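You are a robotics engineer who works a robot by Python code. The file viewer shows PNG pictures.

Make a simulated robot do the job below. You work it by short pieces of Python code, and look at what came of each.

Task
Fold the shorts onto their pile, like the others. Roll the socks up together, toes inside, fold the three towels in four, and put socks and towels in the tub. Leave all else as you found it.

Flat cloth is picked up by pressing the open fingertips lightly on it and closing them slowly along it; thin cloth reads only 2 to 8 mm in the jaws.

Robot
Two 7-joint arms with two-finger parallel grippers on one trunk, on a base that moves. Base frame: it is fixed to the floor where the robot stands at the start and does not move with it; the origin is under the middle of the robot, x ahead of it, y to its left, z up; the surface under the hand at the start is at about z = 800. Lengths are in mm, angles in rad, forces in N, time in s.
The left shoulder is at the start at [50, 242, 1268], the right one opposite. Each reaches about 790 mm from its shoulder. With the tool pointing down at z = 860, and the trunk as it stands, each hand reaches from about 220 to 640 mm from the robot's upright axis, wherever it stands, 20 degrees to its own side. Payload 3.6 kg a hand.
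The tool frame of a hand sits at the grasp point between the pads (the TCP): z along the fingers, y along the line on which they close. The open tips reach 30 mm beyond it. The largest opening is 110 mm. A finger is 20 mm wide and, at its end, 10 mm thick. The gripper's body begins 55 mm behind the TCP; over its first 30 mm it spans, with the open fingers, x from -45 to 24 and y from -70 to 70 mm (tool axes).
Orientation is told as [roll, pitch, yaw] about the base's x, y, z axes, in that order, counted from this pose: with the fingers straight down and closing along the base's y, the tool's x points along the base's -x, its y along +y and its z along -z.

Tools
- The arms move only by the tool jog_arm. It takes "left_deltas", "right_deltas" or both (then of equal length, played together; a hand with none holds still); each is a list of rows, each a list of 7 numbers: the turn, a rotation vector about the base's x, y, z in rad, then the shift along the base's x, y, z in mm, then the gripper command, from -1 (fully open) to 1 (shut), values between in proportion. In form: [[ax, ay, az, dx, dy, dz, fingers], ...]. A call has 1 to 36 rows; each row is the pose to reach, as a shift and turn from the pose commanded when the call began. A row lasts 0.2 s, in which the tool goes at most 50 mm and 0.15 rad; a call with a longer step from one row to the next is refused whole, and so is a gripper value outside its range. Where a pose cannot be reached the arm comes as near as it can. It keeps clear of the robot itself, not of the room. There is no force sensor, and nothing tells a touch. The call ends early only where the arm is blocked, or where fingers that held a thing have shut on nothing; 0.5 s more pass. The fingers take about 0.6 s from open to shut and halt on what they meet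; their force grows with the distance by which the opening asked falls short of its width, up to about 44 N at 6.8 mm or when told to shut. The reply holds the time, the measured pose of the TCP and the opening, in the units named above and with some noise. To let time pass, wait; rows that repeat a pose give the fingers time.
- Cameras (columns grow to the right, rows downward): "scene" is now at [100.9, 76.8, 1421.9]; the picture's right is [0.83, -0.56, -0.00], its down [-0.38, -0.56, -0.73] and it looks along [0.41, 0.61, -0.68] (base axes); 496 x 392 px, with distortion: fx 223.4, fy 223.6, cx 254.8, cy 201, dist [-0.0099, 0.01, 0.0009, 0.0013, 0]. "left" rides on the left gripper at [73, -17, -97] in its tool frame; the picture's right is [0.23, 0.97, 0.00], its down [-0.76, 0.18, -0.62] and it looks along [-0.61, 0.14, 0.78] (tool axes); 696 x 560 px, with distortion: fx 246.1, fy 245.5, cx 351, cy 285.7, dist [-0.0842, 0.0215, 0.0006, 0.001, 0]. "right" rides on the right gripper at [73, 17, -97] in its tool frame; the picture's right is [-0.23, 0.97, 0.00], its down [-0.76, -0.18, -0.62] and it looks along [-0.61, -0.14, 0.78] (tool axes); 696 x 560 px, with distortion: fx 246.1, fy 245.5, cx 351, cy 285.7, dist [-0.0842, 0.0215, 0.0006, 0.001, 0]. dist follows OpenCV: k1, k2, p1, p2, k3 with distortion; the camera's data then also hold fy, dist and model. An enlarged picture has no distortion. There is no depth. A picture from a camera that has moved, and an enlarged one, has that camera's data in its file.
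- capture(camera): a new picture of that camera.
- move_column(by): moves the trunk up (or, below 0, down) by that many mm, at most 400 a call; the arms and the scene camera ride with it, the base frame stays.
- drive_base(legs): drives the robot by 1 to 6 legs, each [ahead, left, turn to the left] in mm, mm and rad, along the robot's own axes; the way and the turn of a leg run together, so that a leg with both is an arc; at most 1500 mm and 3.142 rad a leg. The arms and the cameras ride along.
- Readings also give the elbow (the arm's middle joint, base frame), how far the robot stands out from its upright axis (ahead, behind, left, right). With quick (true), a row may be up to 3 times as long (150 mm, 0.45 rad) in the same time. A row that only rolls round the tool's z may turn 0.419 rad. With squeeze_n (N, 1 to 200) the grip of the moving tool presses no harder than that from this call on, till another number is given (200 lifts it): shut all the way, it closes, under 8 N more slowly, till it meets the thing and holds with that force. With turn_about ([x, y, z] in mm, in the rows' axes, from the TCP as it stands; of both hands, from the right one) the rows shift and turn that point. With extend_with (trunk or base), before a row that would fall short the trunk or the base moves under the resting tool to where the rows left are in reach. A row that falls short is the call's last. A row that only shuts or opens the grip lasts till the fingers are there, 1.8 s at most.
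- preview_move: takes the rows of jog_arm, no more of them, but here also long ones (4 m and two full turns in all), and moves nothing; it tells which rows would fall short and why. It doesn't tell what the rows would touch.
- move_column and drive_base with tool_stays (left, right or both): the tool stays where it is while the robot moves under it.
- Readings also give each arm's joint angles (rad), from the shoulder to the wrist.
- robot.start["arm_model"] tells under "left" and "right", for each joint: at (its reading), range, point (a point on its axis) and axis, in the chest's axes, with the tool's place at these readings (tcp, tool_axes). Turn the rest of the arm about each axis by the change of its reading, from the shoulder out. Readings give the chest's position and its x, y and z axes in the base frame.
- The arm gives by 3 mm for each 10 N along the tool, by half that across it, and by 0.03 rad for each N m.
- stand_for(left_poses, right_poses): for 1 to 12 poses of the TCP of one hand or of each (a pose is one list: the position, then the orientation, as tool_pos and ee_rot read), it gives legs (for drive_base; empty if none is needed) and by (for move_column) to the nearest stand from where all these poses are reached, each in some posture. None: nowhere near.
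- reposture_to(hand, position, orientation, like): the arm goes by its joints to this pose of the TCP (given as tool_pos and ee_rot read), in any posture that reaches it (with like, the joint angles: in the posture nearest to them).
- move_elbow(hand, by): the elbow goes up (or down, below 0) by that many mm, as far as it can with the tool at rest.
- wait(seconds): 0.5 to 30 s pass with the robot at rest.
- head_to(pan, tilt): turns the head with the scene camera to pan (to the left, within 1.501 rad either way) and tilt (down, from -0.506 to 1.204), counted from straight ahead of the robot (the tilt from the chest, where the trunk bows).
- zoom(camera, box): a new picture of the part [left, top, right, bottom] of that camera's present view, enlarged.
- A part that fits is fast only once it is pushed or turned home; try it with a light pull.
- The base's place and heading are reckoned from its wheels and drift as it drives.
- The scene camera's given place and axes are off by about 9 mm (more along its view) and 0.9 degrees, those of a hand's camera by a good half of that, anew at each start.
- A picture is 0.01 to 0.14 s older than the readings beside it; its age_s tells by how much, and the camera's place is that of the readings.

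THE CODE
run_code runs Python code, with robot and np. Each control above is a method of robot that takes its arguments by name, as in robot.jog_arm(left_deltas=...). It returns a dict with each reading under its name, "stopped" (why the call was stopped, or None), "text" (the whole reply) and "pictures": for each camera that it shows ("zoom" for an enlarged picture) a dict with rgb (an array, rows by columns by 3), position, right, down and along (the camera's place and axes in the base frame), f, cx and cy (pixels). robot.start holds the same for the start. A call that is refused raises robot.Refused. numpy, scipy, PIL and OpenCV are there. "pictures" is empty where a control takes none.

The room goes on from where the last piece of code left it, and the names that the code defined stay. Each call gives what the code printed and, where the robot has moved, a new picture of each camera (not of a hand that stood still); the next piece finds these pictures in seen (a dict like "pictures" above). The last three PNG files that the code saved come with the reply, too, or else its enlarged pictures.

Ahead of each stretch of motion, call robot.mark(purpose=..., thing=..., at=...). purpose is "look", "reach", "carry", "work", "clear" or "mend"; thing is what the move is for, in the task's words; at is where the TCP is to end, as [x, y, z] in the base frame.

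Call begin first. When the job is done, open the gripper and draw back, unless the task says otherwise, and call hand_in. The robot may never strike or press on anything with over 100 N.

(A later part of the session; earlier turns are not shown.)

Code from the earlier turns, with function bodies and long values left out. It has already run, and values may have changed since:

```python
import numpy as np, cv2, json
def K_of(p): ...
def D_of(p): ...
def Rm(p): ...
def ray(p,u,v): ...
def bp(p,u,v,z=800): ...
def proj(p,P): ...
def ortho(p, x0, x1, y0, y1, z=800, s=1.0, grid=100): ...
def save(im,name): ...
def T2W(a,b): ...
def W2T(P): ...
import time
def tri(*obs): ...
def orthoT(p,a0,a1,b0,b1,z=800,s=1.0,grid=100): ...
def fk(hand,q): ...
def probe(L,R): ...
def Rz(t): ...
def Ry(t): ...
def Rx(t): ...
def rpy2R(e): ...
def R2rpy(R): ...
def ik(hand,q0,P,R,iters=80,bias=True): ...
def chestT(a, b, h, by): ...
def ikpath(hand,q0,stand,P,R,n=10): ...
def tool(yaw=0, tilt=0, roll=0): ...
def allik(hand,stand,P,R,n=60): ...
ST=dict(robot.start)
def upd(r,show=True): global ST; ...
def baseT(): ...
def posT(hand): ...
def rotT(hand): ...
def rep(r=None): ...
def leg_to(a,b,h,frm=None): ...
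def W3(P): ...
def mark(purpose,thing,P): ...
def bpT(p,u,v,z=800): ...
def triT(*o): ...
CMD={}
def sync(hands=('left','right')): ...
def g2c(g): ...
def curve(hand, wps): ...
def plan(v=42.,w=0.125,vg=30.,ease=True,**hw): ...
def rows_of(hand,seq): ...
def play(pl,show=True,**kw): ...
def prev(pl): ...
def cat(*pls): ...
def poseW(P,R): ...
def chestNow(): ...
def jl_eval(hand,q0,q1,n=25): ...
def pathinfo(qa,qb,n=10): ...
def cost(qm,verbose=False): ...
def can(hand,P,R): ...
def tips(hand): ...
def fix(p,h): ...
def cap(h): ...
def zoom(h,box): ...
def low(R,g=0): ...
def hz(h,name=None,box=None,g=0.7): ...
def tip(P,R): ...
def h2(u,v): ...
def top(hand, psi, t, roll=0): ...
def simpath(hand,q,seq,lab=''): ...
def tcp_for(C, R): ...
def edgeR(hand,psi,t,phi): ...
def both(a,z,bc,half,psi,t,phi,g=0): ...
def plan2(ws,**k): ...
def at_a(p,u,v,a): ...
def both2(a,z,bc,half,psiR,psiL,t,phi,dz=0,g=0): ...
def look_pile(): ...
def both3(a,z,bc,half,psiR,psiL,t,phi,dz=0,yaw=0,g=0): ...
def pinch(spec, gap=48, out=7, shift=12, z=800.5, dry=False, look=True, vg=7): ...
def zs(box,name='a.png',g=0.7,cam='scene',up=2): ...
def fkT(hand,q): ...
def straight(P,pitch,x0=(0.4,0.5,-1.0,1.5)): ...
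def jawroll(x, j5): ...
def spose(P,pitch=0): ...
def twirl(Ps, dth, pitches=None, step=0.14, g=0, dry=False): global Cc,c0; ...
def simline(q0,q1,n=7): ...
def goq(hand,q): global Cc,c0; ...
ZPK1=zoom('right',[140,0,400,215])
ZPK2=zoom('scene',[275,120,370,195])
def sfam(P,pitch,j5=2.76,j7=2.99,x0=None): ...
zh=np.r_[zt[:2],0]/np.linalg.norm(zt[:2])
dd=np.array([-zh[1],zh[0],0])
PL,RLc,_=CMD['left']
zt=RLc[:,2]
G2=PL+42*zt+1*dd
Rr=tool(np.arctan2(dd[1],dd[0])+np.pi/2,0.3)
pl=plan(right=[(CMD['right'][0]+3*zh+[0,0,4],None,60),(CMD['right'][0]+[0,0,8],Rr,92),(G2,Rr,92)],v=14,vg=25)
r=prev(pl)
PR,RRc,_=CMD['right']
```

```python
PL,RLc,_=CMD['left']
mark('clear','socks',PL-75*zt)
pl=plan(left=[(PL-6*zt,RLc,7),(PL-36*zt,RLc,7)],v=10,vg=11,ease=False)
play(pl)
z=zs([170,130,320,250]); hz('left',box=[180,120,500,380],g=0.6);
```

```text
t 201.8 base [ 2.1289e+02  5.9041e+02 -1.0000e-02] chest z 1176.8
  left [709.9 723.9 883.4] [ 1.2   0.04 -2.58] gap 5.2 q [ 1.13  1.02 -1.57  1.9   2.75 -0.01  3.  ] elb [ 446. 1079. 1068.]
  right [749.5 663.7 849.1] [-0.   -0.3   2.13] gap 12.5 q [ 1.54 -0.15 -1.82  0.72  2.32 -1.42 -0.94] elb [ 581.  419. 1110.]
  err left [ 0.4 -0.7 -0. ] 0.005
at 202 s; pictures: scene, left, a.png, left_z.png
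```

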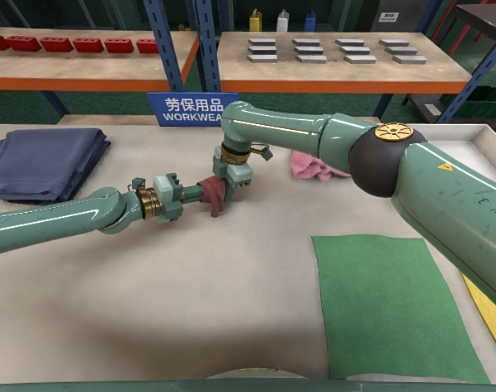

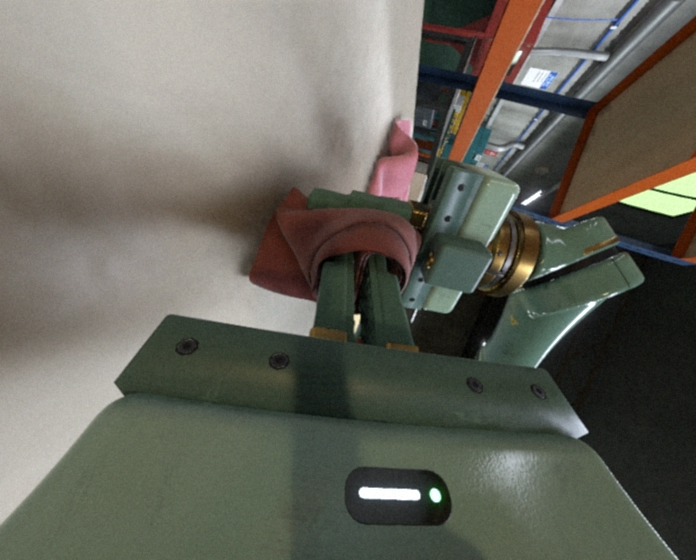

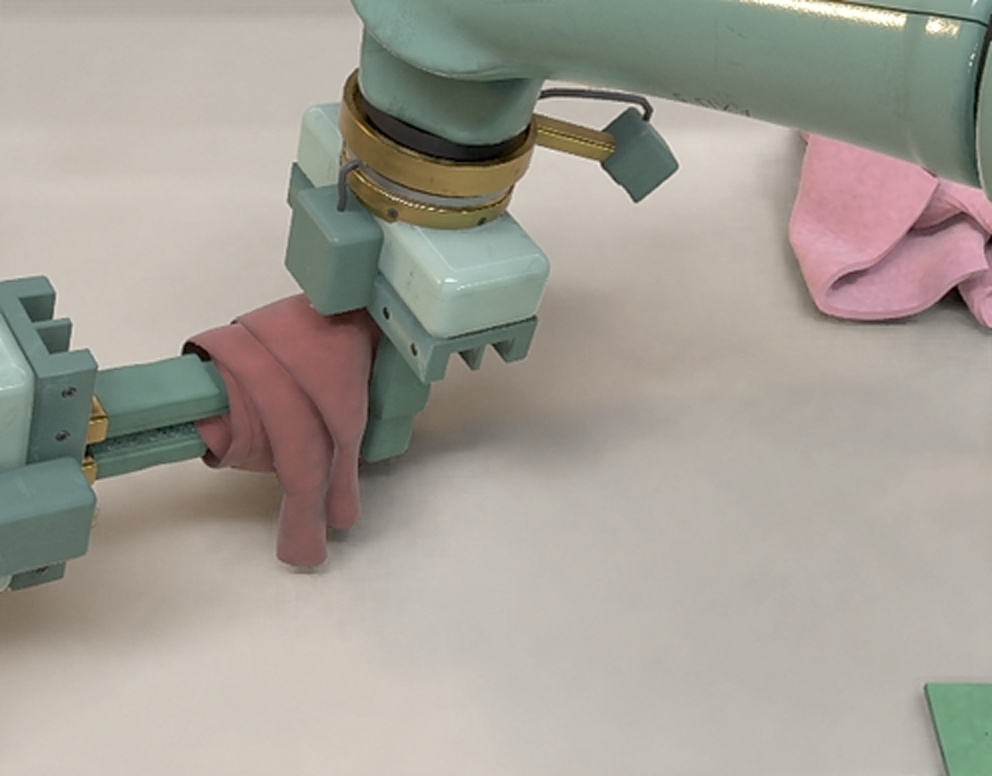

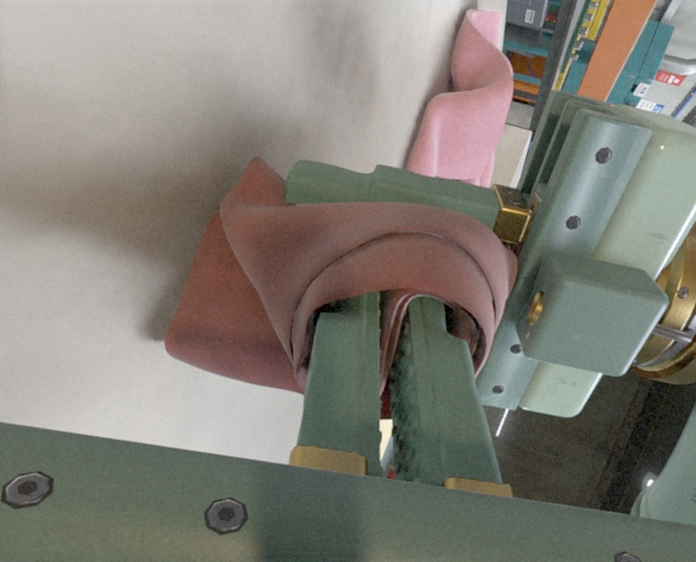

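```python
PL,RLc,_=CMD['left']
mark('clear','socks',PL-75*zt)
pl=plan(left=[(PL-45*zt,RLc,7),(PL-75*zt+[0,0,5],RLc,7)],v=14,ease=False)
r=prev(pl)
play(pl)
z=zs([180,150,290,240]); hz('left',box=[230,150,450,330],g=0.6);
```

```text
6 rows: every row is in reach
t 204.1 base [ 2.1289e+02  5.9041e+02 -1.0000e-02] chest z 1176.8
  left [671.7 783.1 915.4] [ 1.21  0.04 -2.58] gap 6.1 q [ 1.05  1.27 -1.47  2.06  2.79 -0.13  3.01] elb [ 387. 1118. 1101.]
  right [749.5 663.7 848.9] [-0.   -0.3   2.13] gap 12.5 q [ 1.54 -0.15 -1.82  0.72  2.32 -1.42 -0.94] elb [ 581.  419. 1110.]
  err left [ 0.1 -0.4  0.2] 0.004
at 204 s; pictures: scene, left, a.png, left_z.png
```

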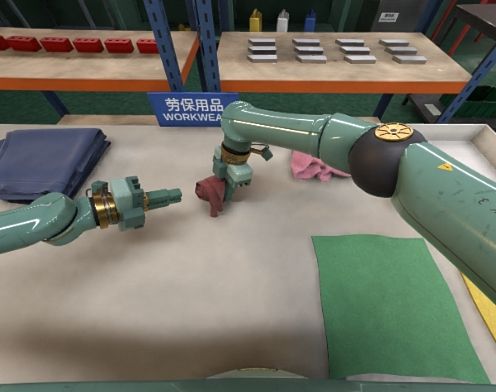

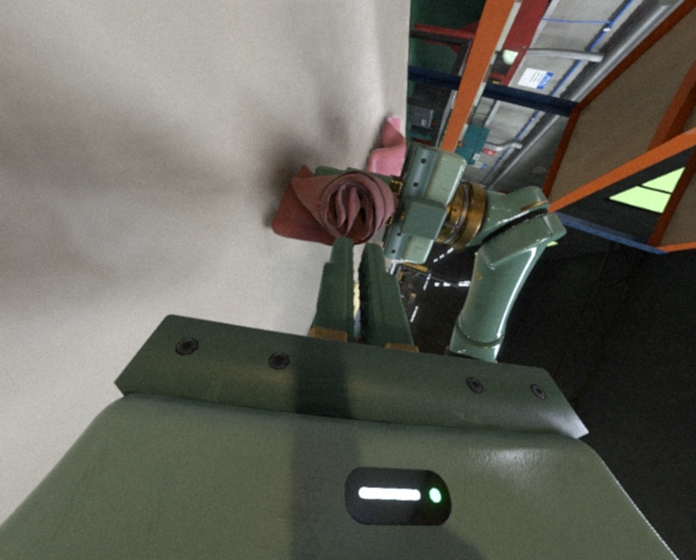

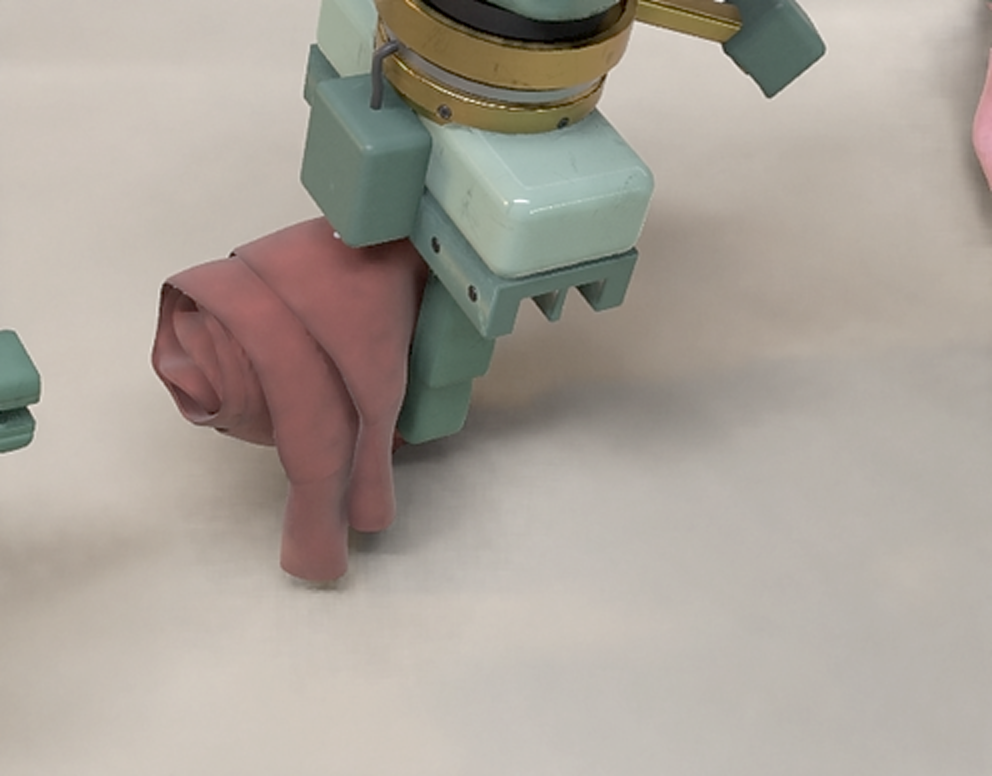

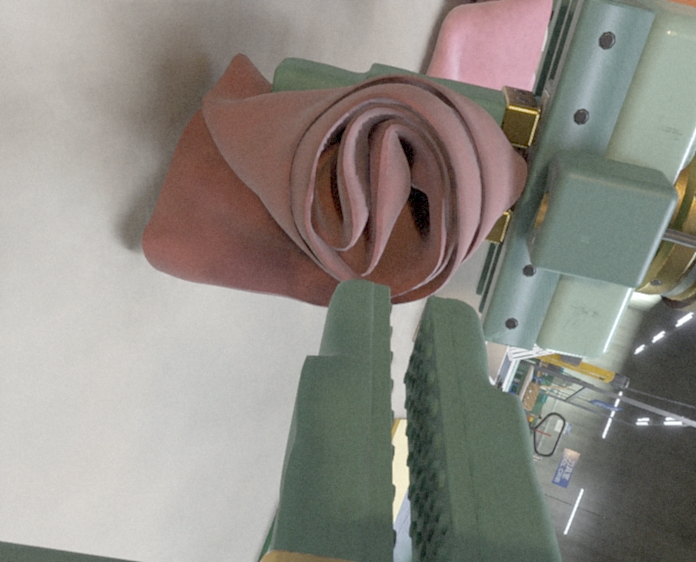

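```python
PR,RRc,_=CMD['right']; yw=np.arctan2(dd[1],dd[0])+np.pi/2
mark('carry','socks',PR+[0,0,-13])
w=[(PR+42*dd+14*zh+[0,0,14],tool(yw,0.27),0),(PR+40*dd+14*zh+[0,0,0],tool(yw,0.12),0),(PR-6*dd+14*zh+[0,0,-13],tool(yw,-0.14),0)]
pl=plan(right=w,v=18,w=0.08)
r=prev(pl)
if 'every row' in r['text']:
    play(pl); z=zs([180,150,290,240]); hz('left',box=[210,130,450,330],g=0.6)
```

```text
9 rows: right hand would fall short: row 3, 4, 5, 6 (row 3: the arm is stretched; short by 19.0 mm and 0.017 rad; another posture of the arm reaches the last pose; with extend_with the robot looks for a place from which the rows are in reach)
at 204 s; pictures: scene
```

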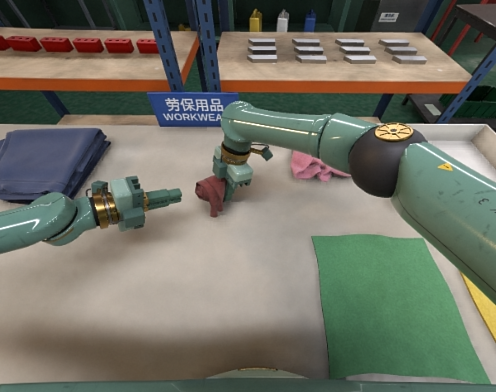

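```python
mark('carry','socks',[735,585,836])
w=[([772,612,862],tool(yw,0.27),0),([770,606,849],tool(yw,0.13),0),([730,581,836],tool(yw,-0.13),0)]
pl=plan(right=w,v=18,w=0.08)
r=prev(pl)
if 'every row' in r['text']:
    play(pl); z=zs([200,150,310,240]); hz('left',box=[210,130,450,330],g=0.6)
```

```text
10 rows: every row is in reach
t 206.8 base [ 2.1299e+02  5.9038e+02 -1.0000e-02] chest z 1177.1
  left [671.8 783.3 915.1] [ 1.21  0.04 -2.58] gap 6.1 q [ 1.05  1.27 -1.47  2.06  2.8  -0.13  3.01] elb [ 387. 1118. 1101.]
  right [730.4 581.9 840.4] [-0.01  0.13  2.13] gap 12.8 q [ 1.73 -0.02 -2.1   1.24  2.03 -1.35 -0.5 ] elb [ 594.  374. 1161.]
  err right [0.4 0.9 4.4] 0.012
at 207 s; pictures: scene, right, a.png, left_z.png
```

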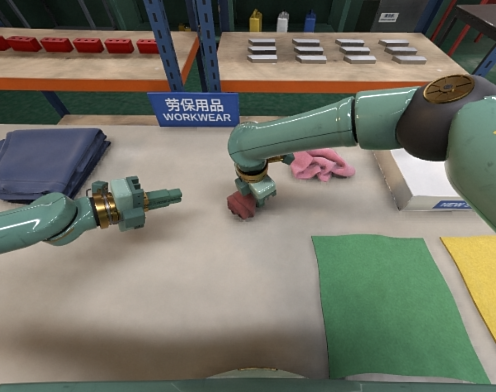

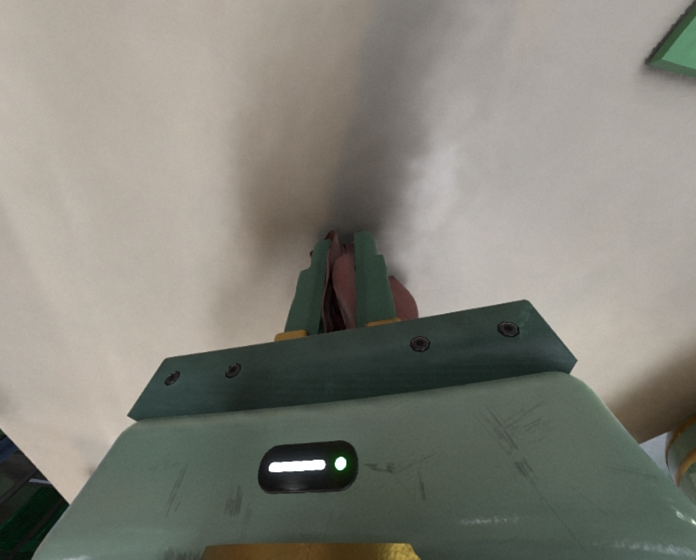

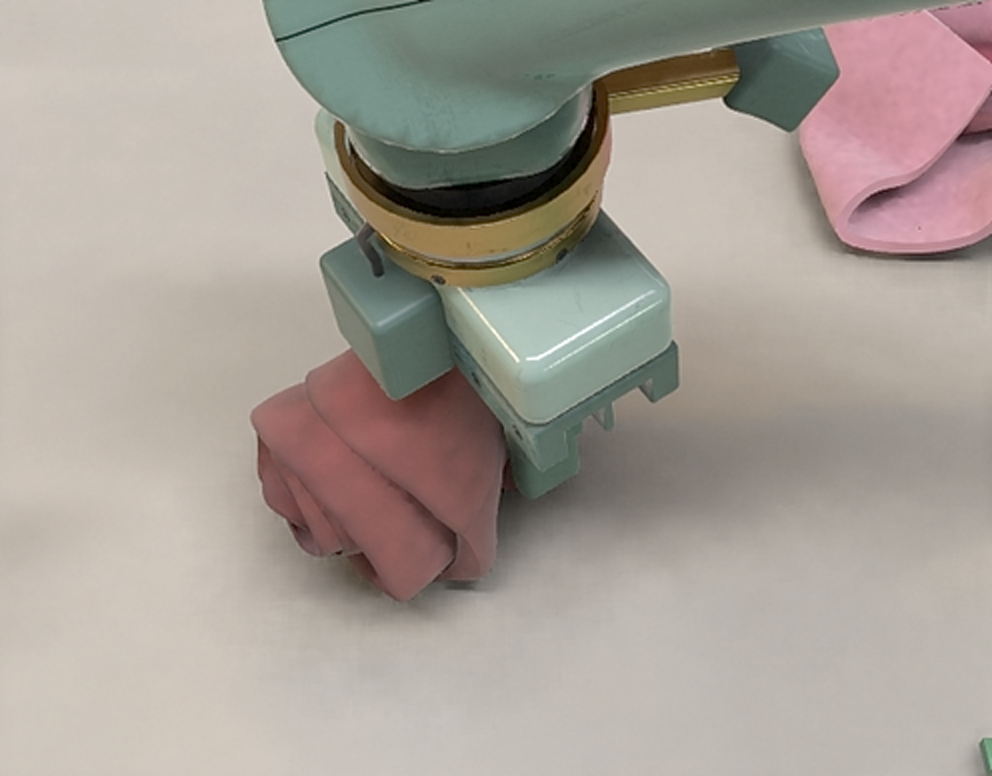

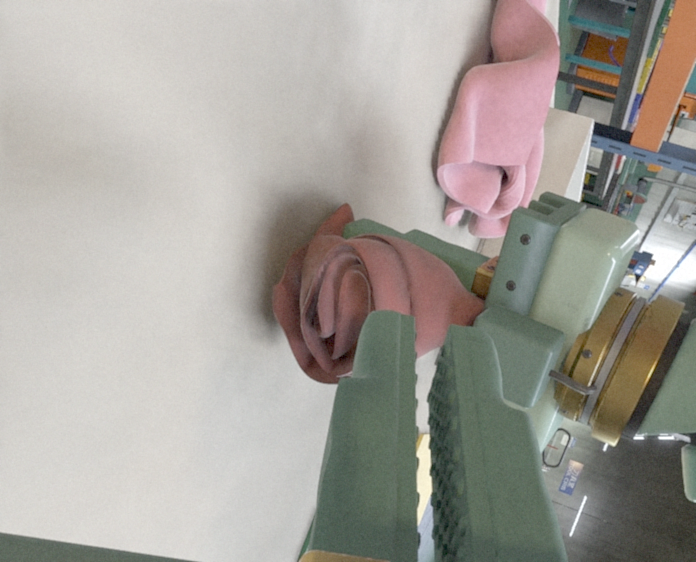

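```python
PR,RRc,_=CMD['right']
mark('clear','socks',[770,510,950])
pl=plan(right=[(PR+[0,0,3],RRc,20),(PR+[0,0,4],RRc,80),(PR+40*zh+[0,0,25],tool(yw,0),85),([775,505,950],tool(yw,0.1),85)],v=28,vg=14)
play(pl); z=zs([200,150,310,240]); hz('left',box=[210,130,450,330],g=0.6); hz('right',box=[200,180,460,390],g=0.6);
```

```text
t 210.7 base [ 2.1289e+02  5.9041e+02 -1.0000e-02] chest z 1176.5
  left [672.1 783.1 915.1] [ 1.21  0.04 -2.58] gap 6.1 q [ 1.05  1.27 -1.47  2.06  2.8  -0.13  3.01] elb [ 387. 1118. 1101.]
  right [775.  505.5 950.5] [-0.01 -0.1   2.13] gap 85.0 q [ 1.86  0.28 -1.92  1.24  2.34 -1.53 -0.8 ] elb [ 589.  285. 1205.]
  err right [0.  0.5 0.5] 0.005
at 211 s; pictures: scene, right, a.png, left_z.png, right_z.png
```

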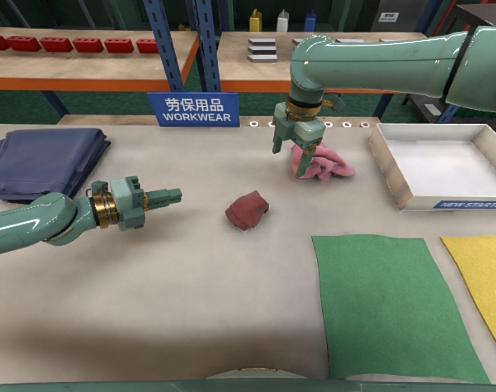

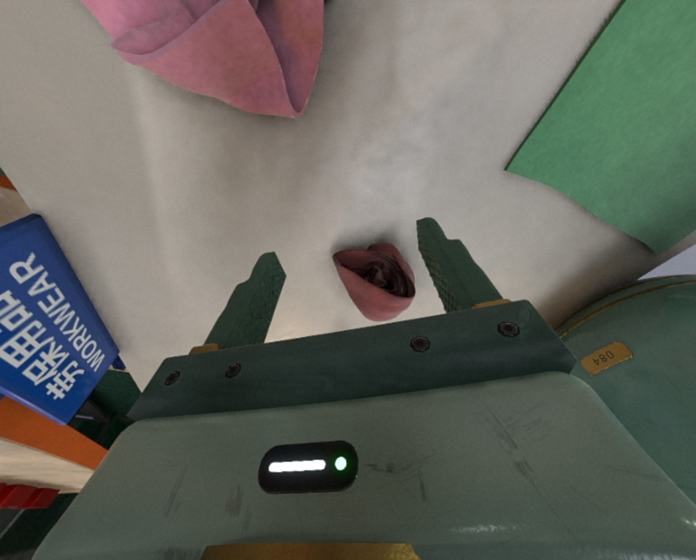

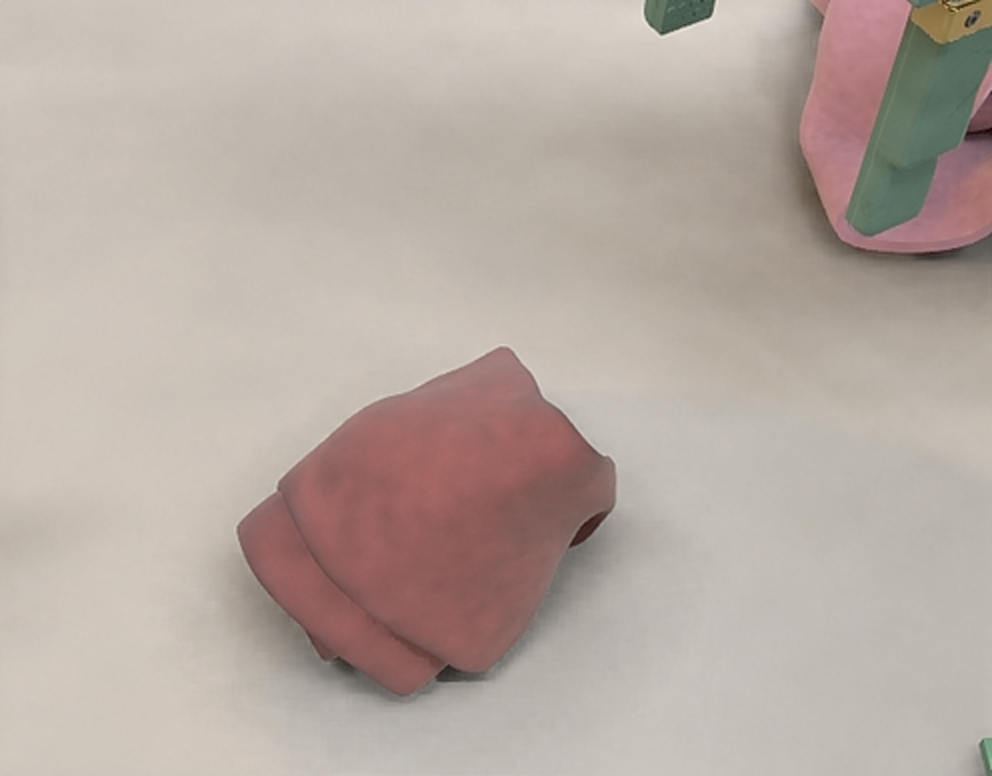

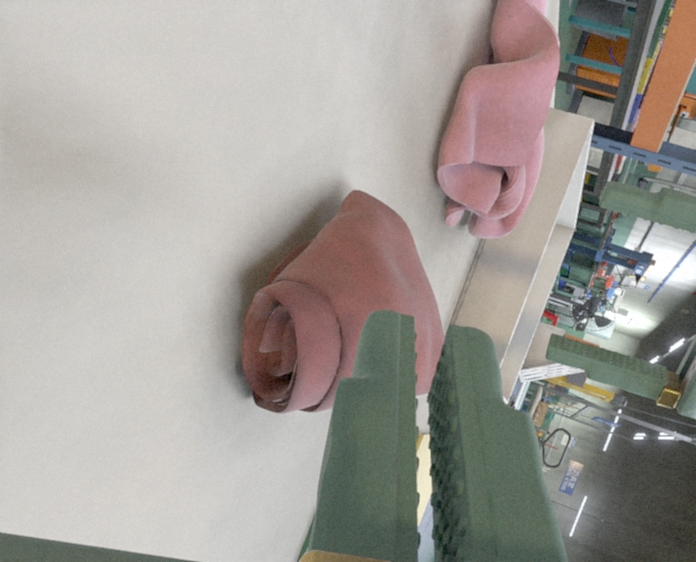

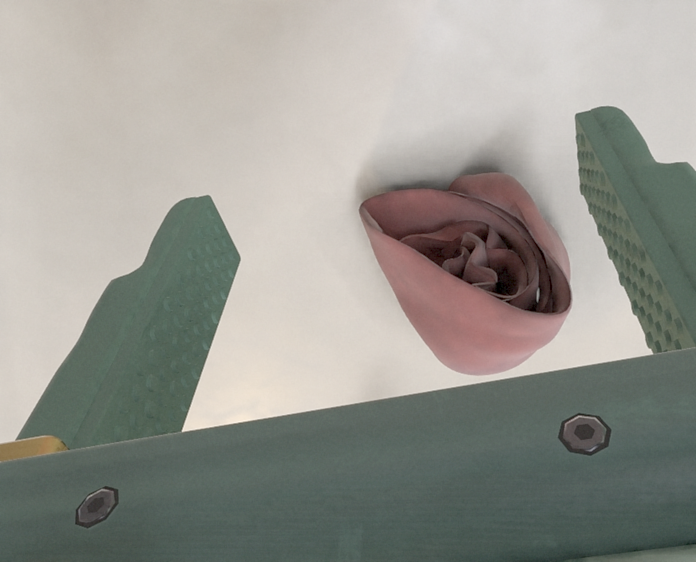

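```python
def show(p,name,g=0.8,up=1.5): save(cv2.resize(np.clip((p['rgb']/255.)**g*255,0,255).astype(np.uint8),None,fx=up,fy=up,interpolation=cv2.INTER_CUBIC),name)
show(ZPK1,'a.png'); show(ZPK2,'b.png',1.1,2)
save(orthoT(ZPK1,780,1040,230,520,z=815,s=3.2,grid=50),'c.png')
```

```text
at 211 s; pictures: a.png, b.png, c.png
```

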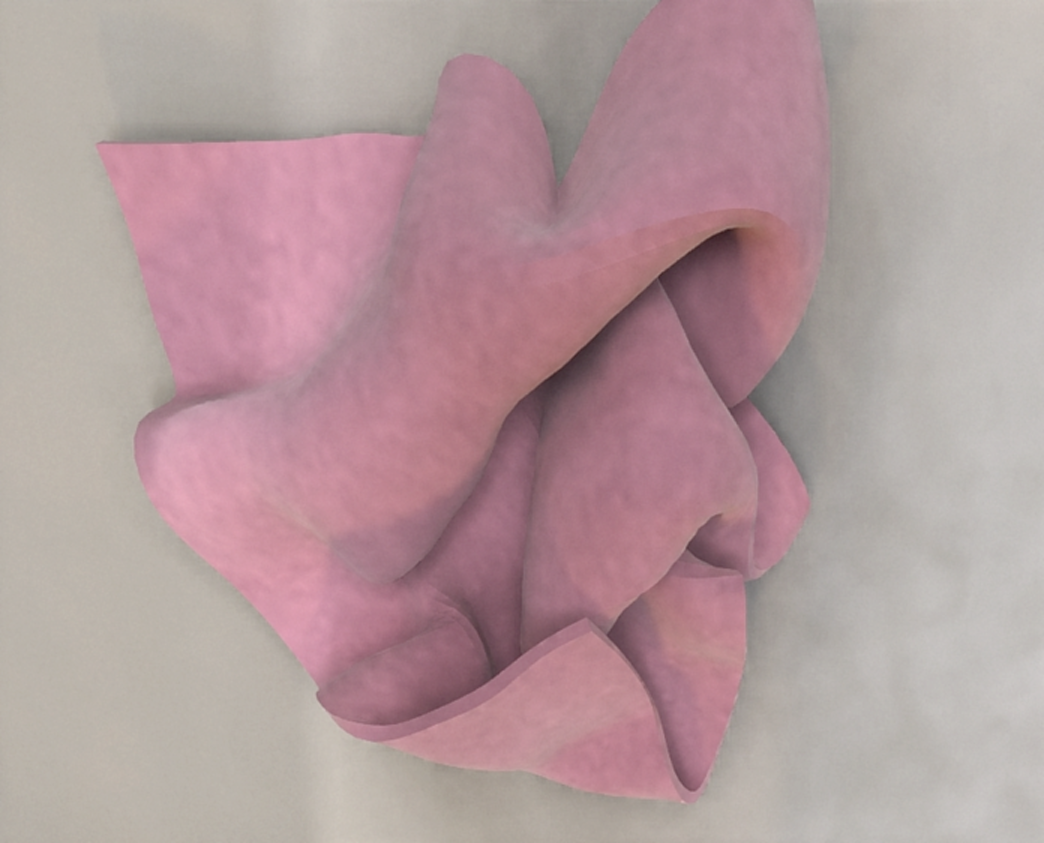

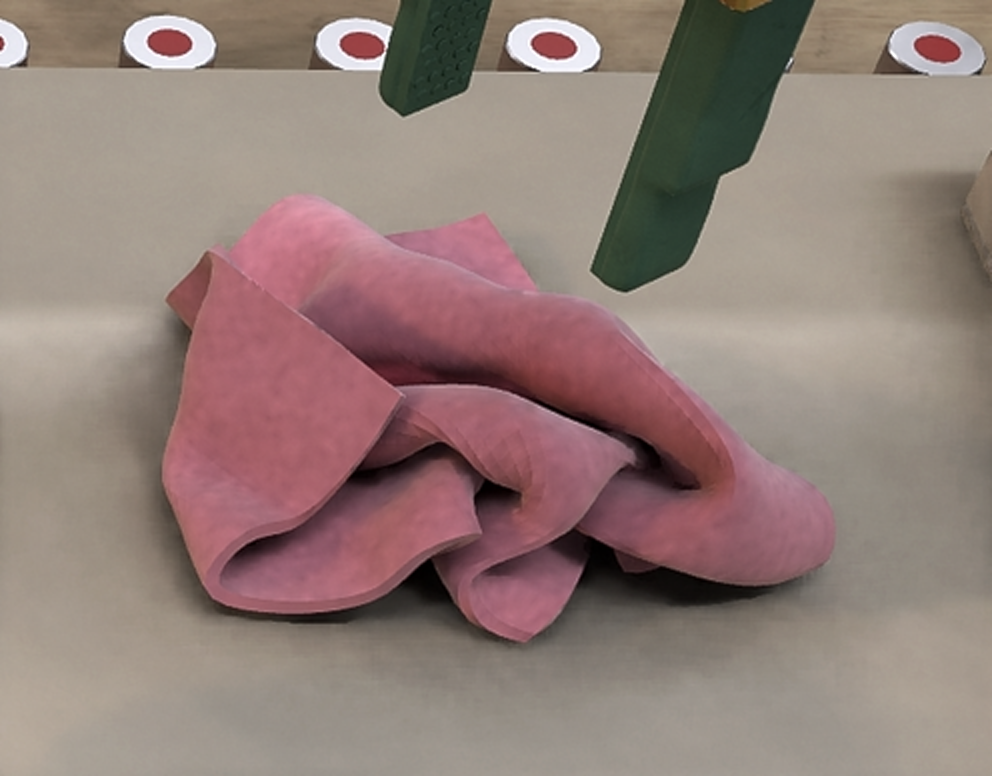

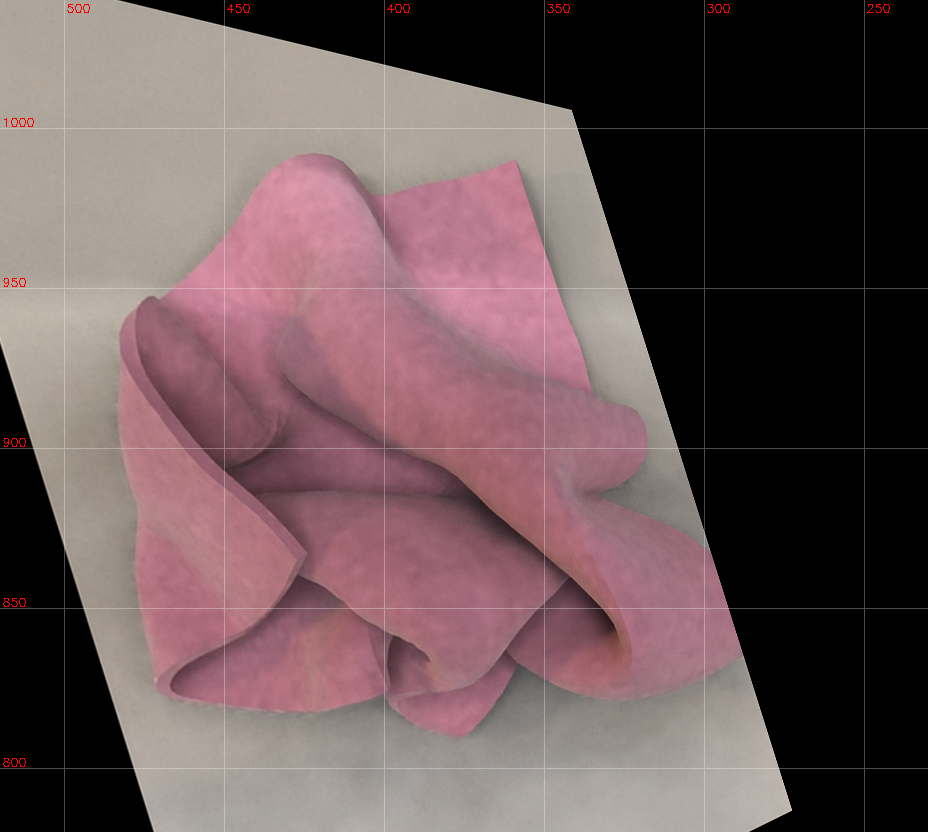

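```python
def h15(u,v): return ((u-0.25)/1.5,(v-0.25)/1.5)
print('corner',triT((ZPK1,*h15(588,622)),(ZPK2,*h2(402,394))))
print('far top',triT((ZPK1,*h15(372,735)),(ZPK2,*h2(213,250))))
print('near loop',triT((ZPK1,*h15(692,797)),(ZPK2,*h2(215,590))))
print('far corner',triT((ZPK1,*h15(98,143)),(ZPK2,*h2(486,214))))
print('mid fold',triT((ZPK1,*h15(718,516)),(ZPK2,*h2(520,490))),triT((ZPK1,*h15(685,552)),(ZPK2,*h2(445,442))))
print('near lobe',triT((ZPK1,*h15(810,505)),(ZPK2,*h2(527,640))))
zr=zoom('right',[60,0,360,150]); show(zr,'a.png'); zl=zoom('left',[360,95,440,190]); show(zl,'b.png',up=1.2)
```

```text
corner (array([857.5, 413.7, 851.2]), array([3.5, 3.5]))
far top (array([911.8, 460.7, 857.1]), array([2.1, 2.1]))
near loop (array([821.9, 466.2, 810.1]), array([5.3, 5.3]))
far corner (array([990.5, 355.5, 807.3]), array([4.8, 4.8]))
mid fold (array([830.8, 381.6, 838.5]), array([2.9, 2.9])) (array([840.3, 396.9, 843.9]), array([3.4, 3.4]))
near lobe (array([808. , 374.6, 800.1]), array([3.2, 3.2]))
at 211 s; pictures: a.png, b.png
```

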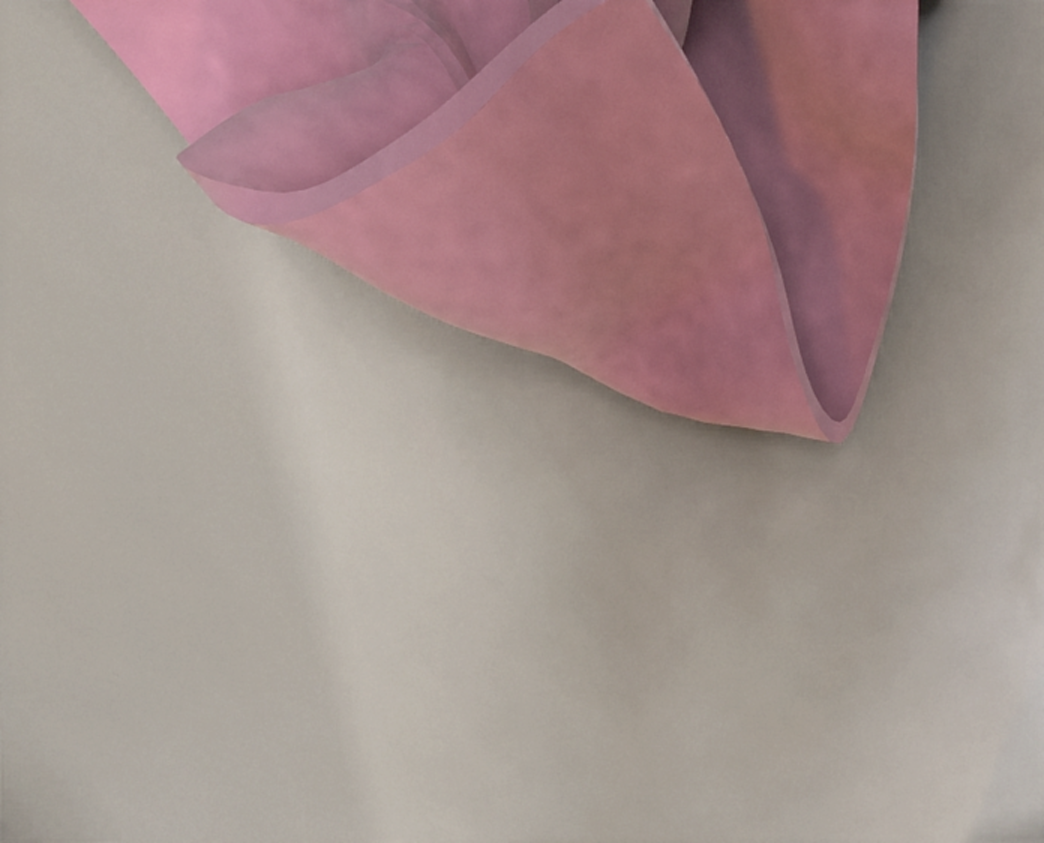

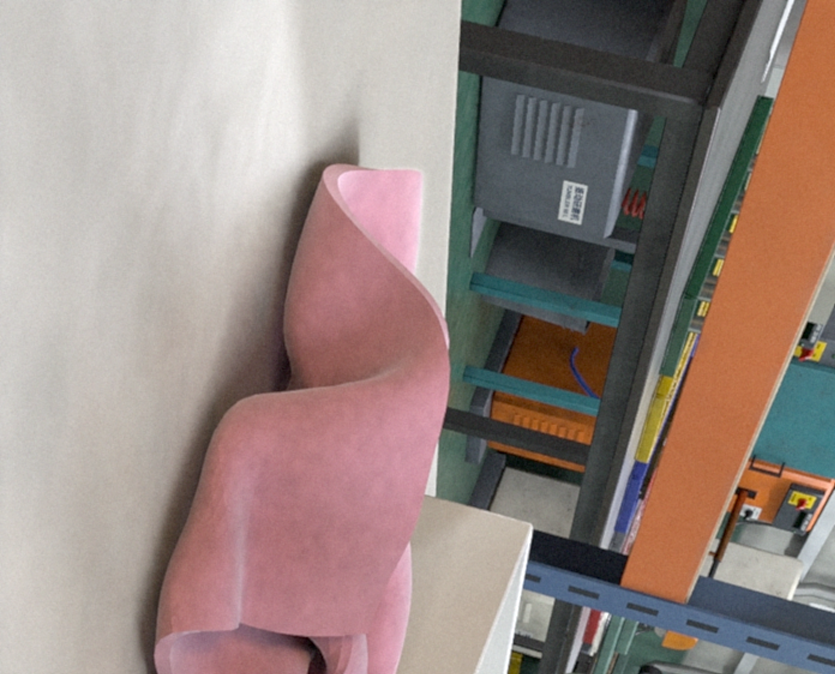

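```python
Rk=tool(0.72,0.4)
Ck=np.array([868,432,838.])
mark('reach','pink towel',tcp_for(Ck,Rk))
pl=plan(right=[([810,430,965],tool(1.4,0.25),60),(tcp_for(Ck,Rk)-55*Rk[:,2],Rk,42)],v=35,w=0.13)
r=prev(pl)
if 'every row' in r['text']:
    play(pl); zr=zoom('right',[200,80,480,305]); show(zr,'a.png')
    print(proj(zr,[W3(x) for x in ([858,414,851],[912,461,857],[868,432,838])])*1.5)
```

```text
13 rows: every row is in reach
t 213.7 base [ 2.1299e+02  5.9038e+02 -1.0000e-02] chest z 1176.0
  left [672.1 783.1 915.2] [ 1.21  0.04 -2.58] gap 6.1 q [ 1.06  1.27 -1.47  2.06  2.79 -0.13  3.01] elb [ 387. 1118. 1101.]
  right [849.7 416.4 920.5] [ 0.   -0.4   0.72] gap 42.9 q [ 1.91  0.47 -2.17  1.28  2.15 -0.86  0.16] elb [ 569.  223. 1208.]
  err right [-0.3  0.2  0.3] 0.003
[[481.67920689 459.784599  ]
 [562.38421442 689.92299041]
 [536.21816831 480.55430899]]
at 214 s; pictures: scene, right, a.png
```

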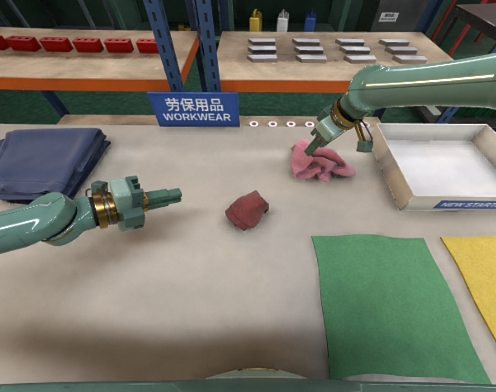

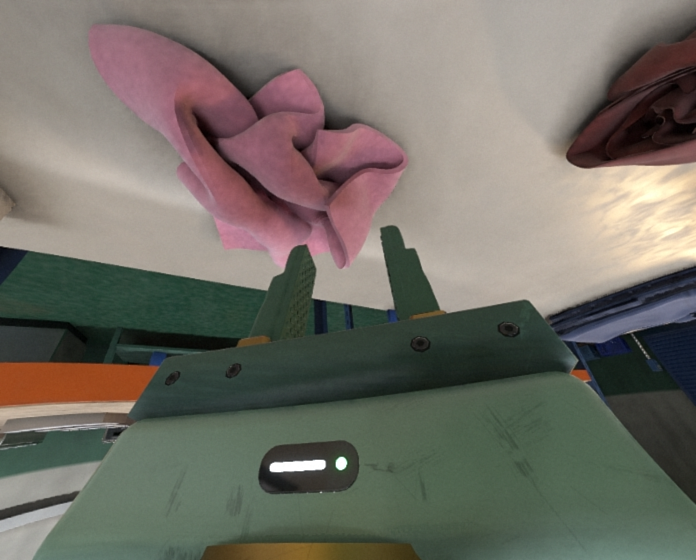

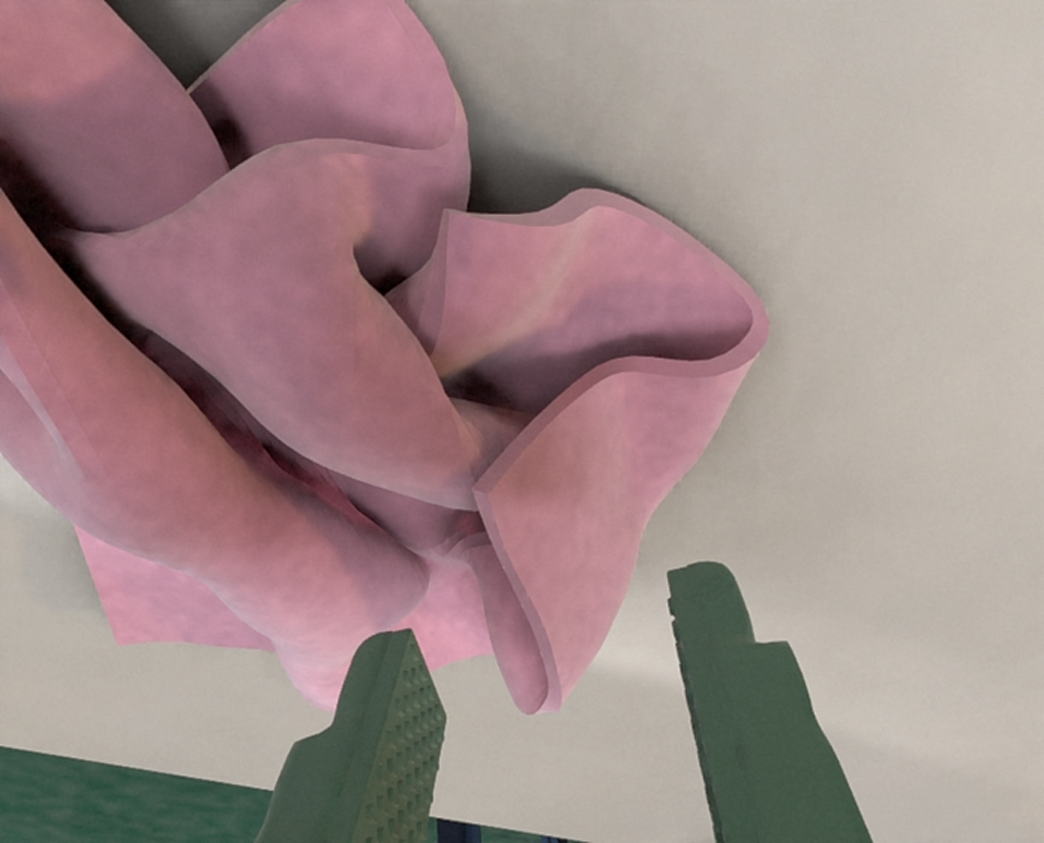

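```python
print('corner',triT((ZPK1,*h15(588,622)),(zr,*h15(478,490))))
print('fartop',triT((ZPK1,*h15(372,735)),(zr,*h15(553,705))))
print('nearloop',triT((ZPK1,*h15(692,797)),(zr,*h15(764,320))))
print('kink',triT((ZPK1,*h15(745,577)),(zr,*h15(444,211))))
print('midfold',triT((ZPK1,*h15(718,516)),(zr,*h15(354,248))))
```

```text
corner (array([858.2, 413.9, 859.2]), array([0.8, 0.8]))
fartop (array([911.6, 458.8, 862.8]), array([1.3, 1.3]))
nearloop (array([825.3, 467.1, 817.1]), array([1.2, 1.2]))
kink (array([821.9, 393.2, 846. ]), array([1.3, 1.3]))
midfold (array([831.5, 382. , 849.1]), array([0.9, 0.9]))
at 214 s; pictures: none, as the robot has not moved
```

```python
Ck=np.array([864,426,841.])
mark('reach','pink towel',tcp_for(Ck,Rk))
u_=np.array([-0.66,0.75,0])
pl=plan(right=[(tcp_for(Ck,Rk),Rk,42),(tcp_for(Ck+5*u_-[0,0,1],Rk),Rk,0)],v=20,vg=10); pl=cat(pl,{h:[pl[h][-1]] for h in pl})
play(pl); zr=zoom('right',[200,80,480,305]); show(zr,'a.png')
```

```text
t 215.6 base [ 2.1289e+02  5.9041e+02 -1.0000e-02] chest z 1176.0
  left [672.1 783.1 915.1] [ 1.21  0.04 -2.58] gap 6.1 q [ 1.06  1.27 -1.47  2.06  2.79 -0.13  3.01] elb [ 387. 1118. 1101.]
  right [858.9 428.  872.2] [-0.   -0.4   0.72] gap 2.6 q [ 1.78  0.4  -2.14  1.15  2.11 -0.81  0.12] elb [ 580.  244. 1172.]
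  err right [ 0.  -0.1  0.7] 0.003
at 216 s; pictures: scene, right, a.png
```

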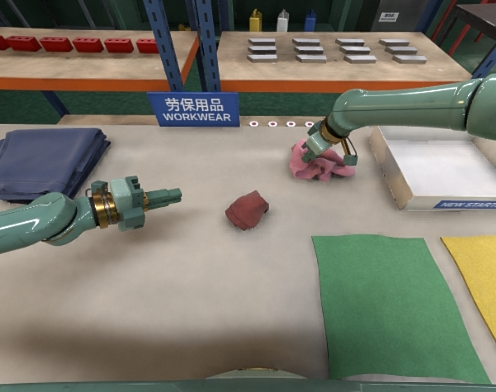

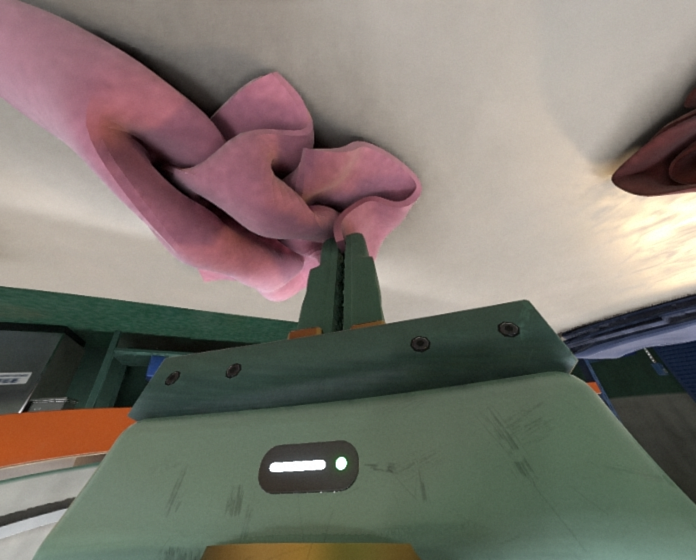

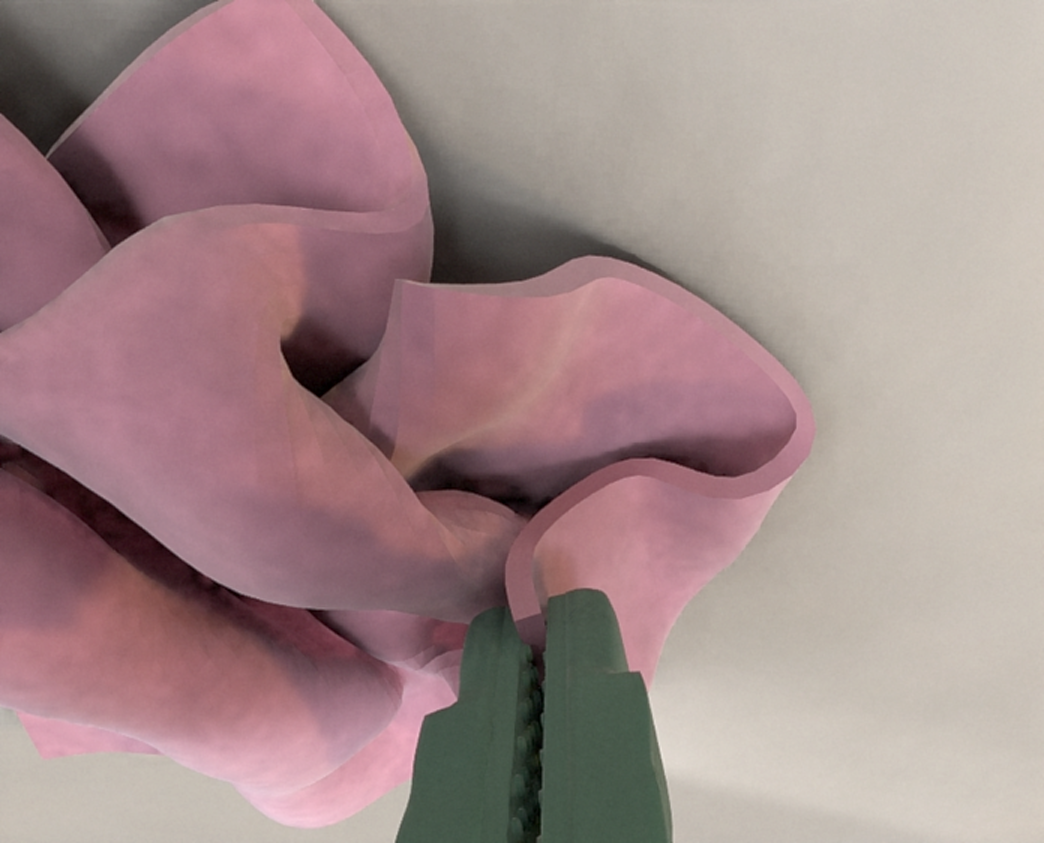

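```python
mark('carry','pink towel',[680,500,1290])
R1=tool(1.57,0.6)
pl=plan(right=[([855,425,1000],tool(0.8,0.5),0),([810,420,1220],tool(1.1,0.65),0),([690,490,1292],R1,0)],v=38,w=0.12)
r=prev(pl)
if 'every row' in r['text']:
    play(pl); time.sleep(2); zS=zs([190,0,430,240],g=1.0); zl=zoom('left',[230,60,690,430]); show(zl,'b.png'); zr=zoom('right',[160,60,520,350]); show(zr,'c.png')
```

```text
15 rows: every row is in reach
t 219.1 base [ 2.1299e+02  5.9038e+02 -1.0000e-02] chest z 1176.4
  left [672.3 783.1 915. ] [ 1.21  0.04 -2.58] gap 6.1 q [ 1.05  1.27 -1.47  2.06  2.8  -0.13  3.01] elb [ 387. 1118. 1101.]
  right [ 690.6  489.5 1292.4] [-0.01 -0.6   1.57] gap 2.6 q [ 2.2   0.59 -1.37  1.43  2.86 -1.88  0.08] elb [ 524.  194. 1304.]
  err right [ 0.6 -0.5  0.4] 0.008
at 222 s; pictures: scene, right, a.png, b.png, c.png
```

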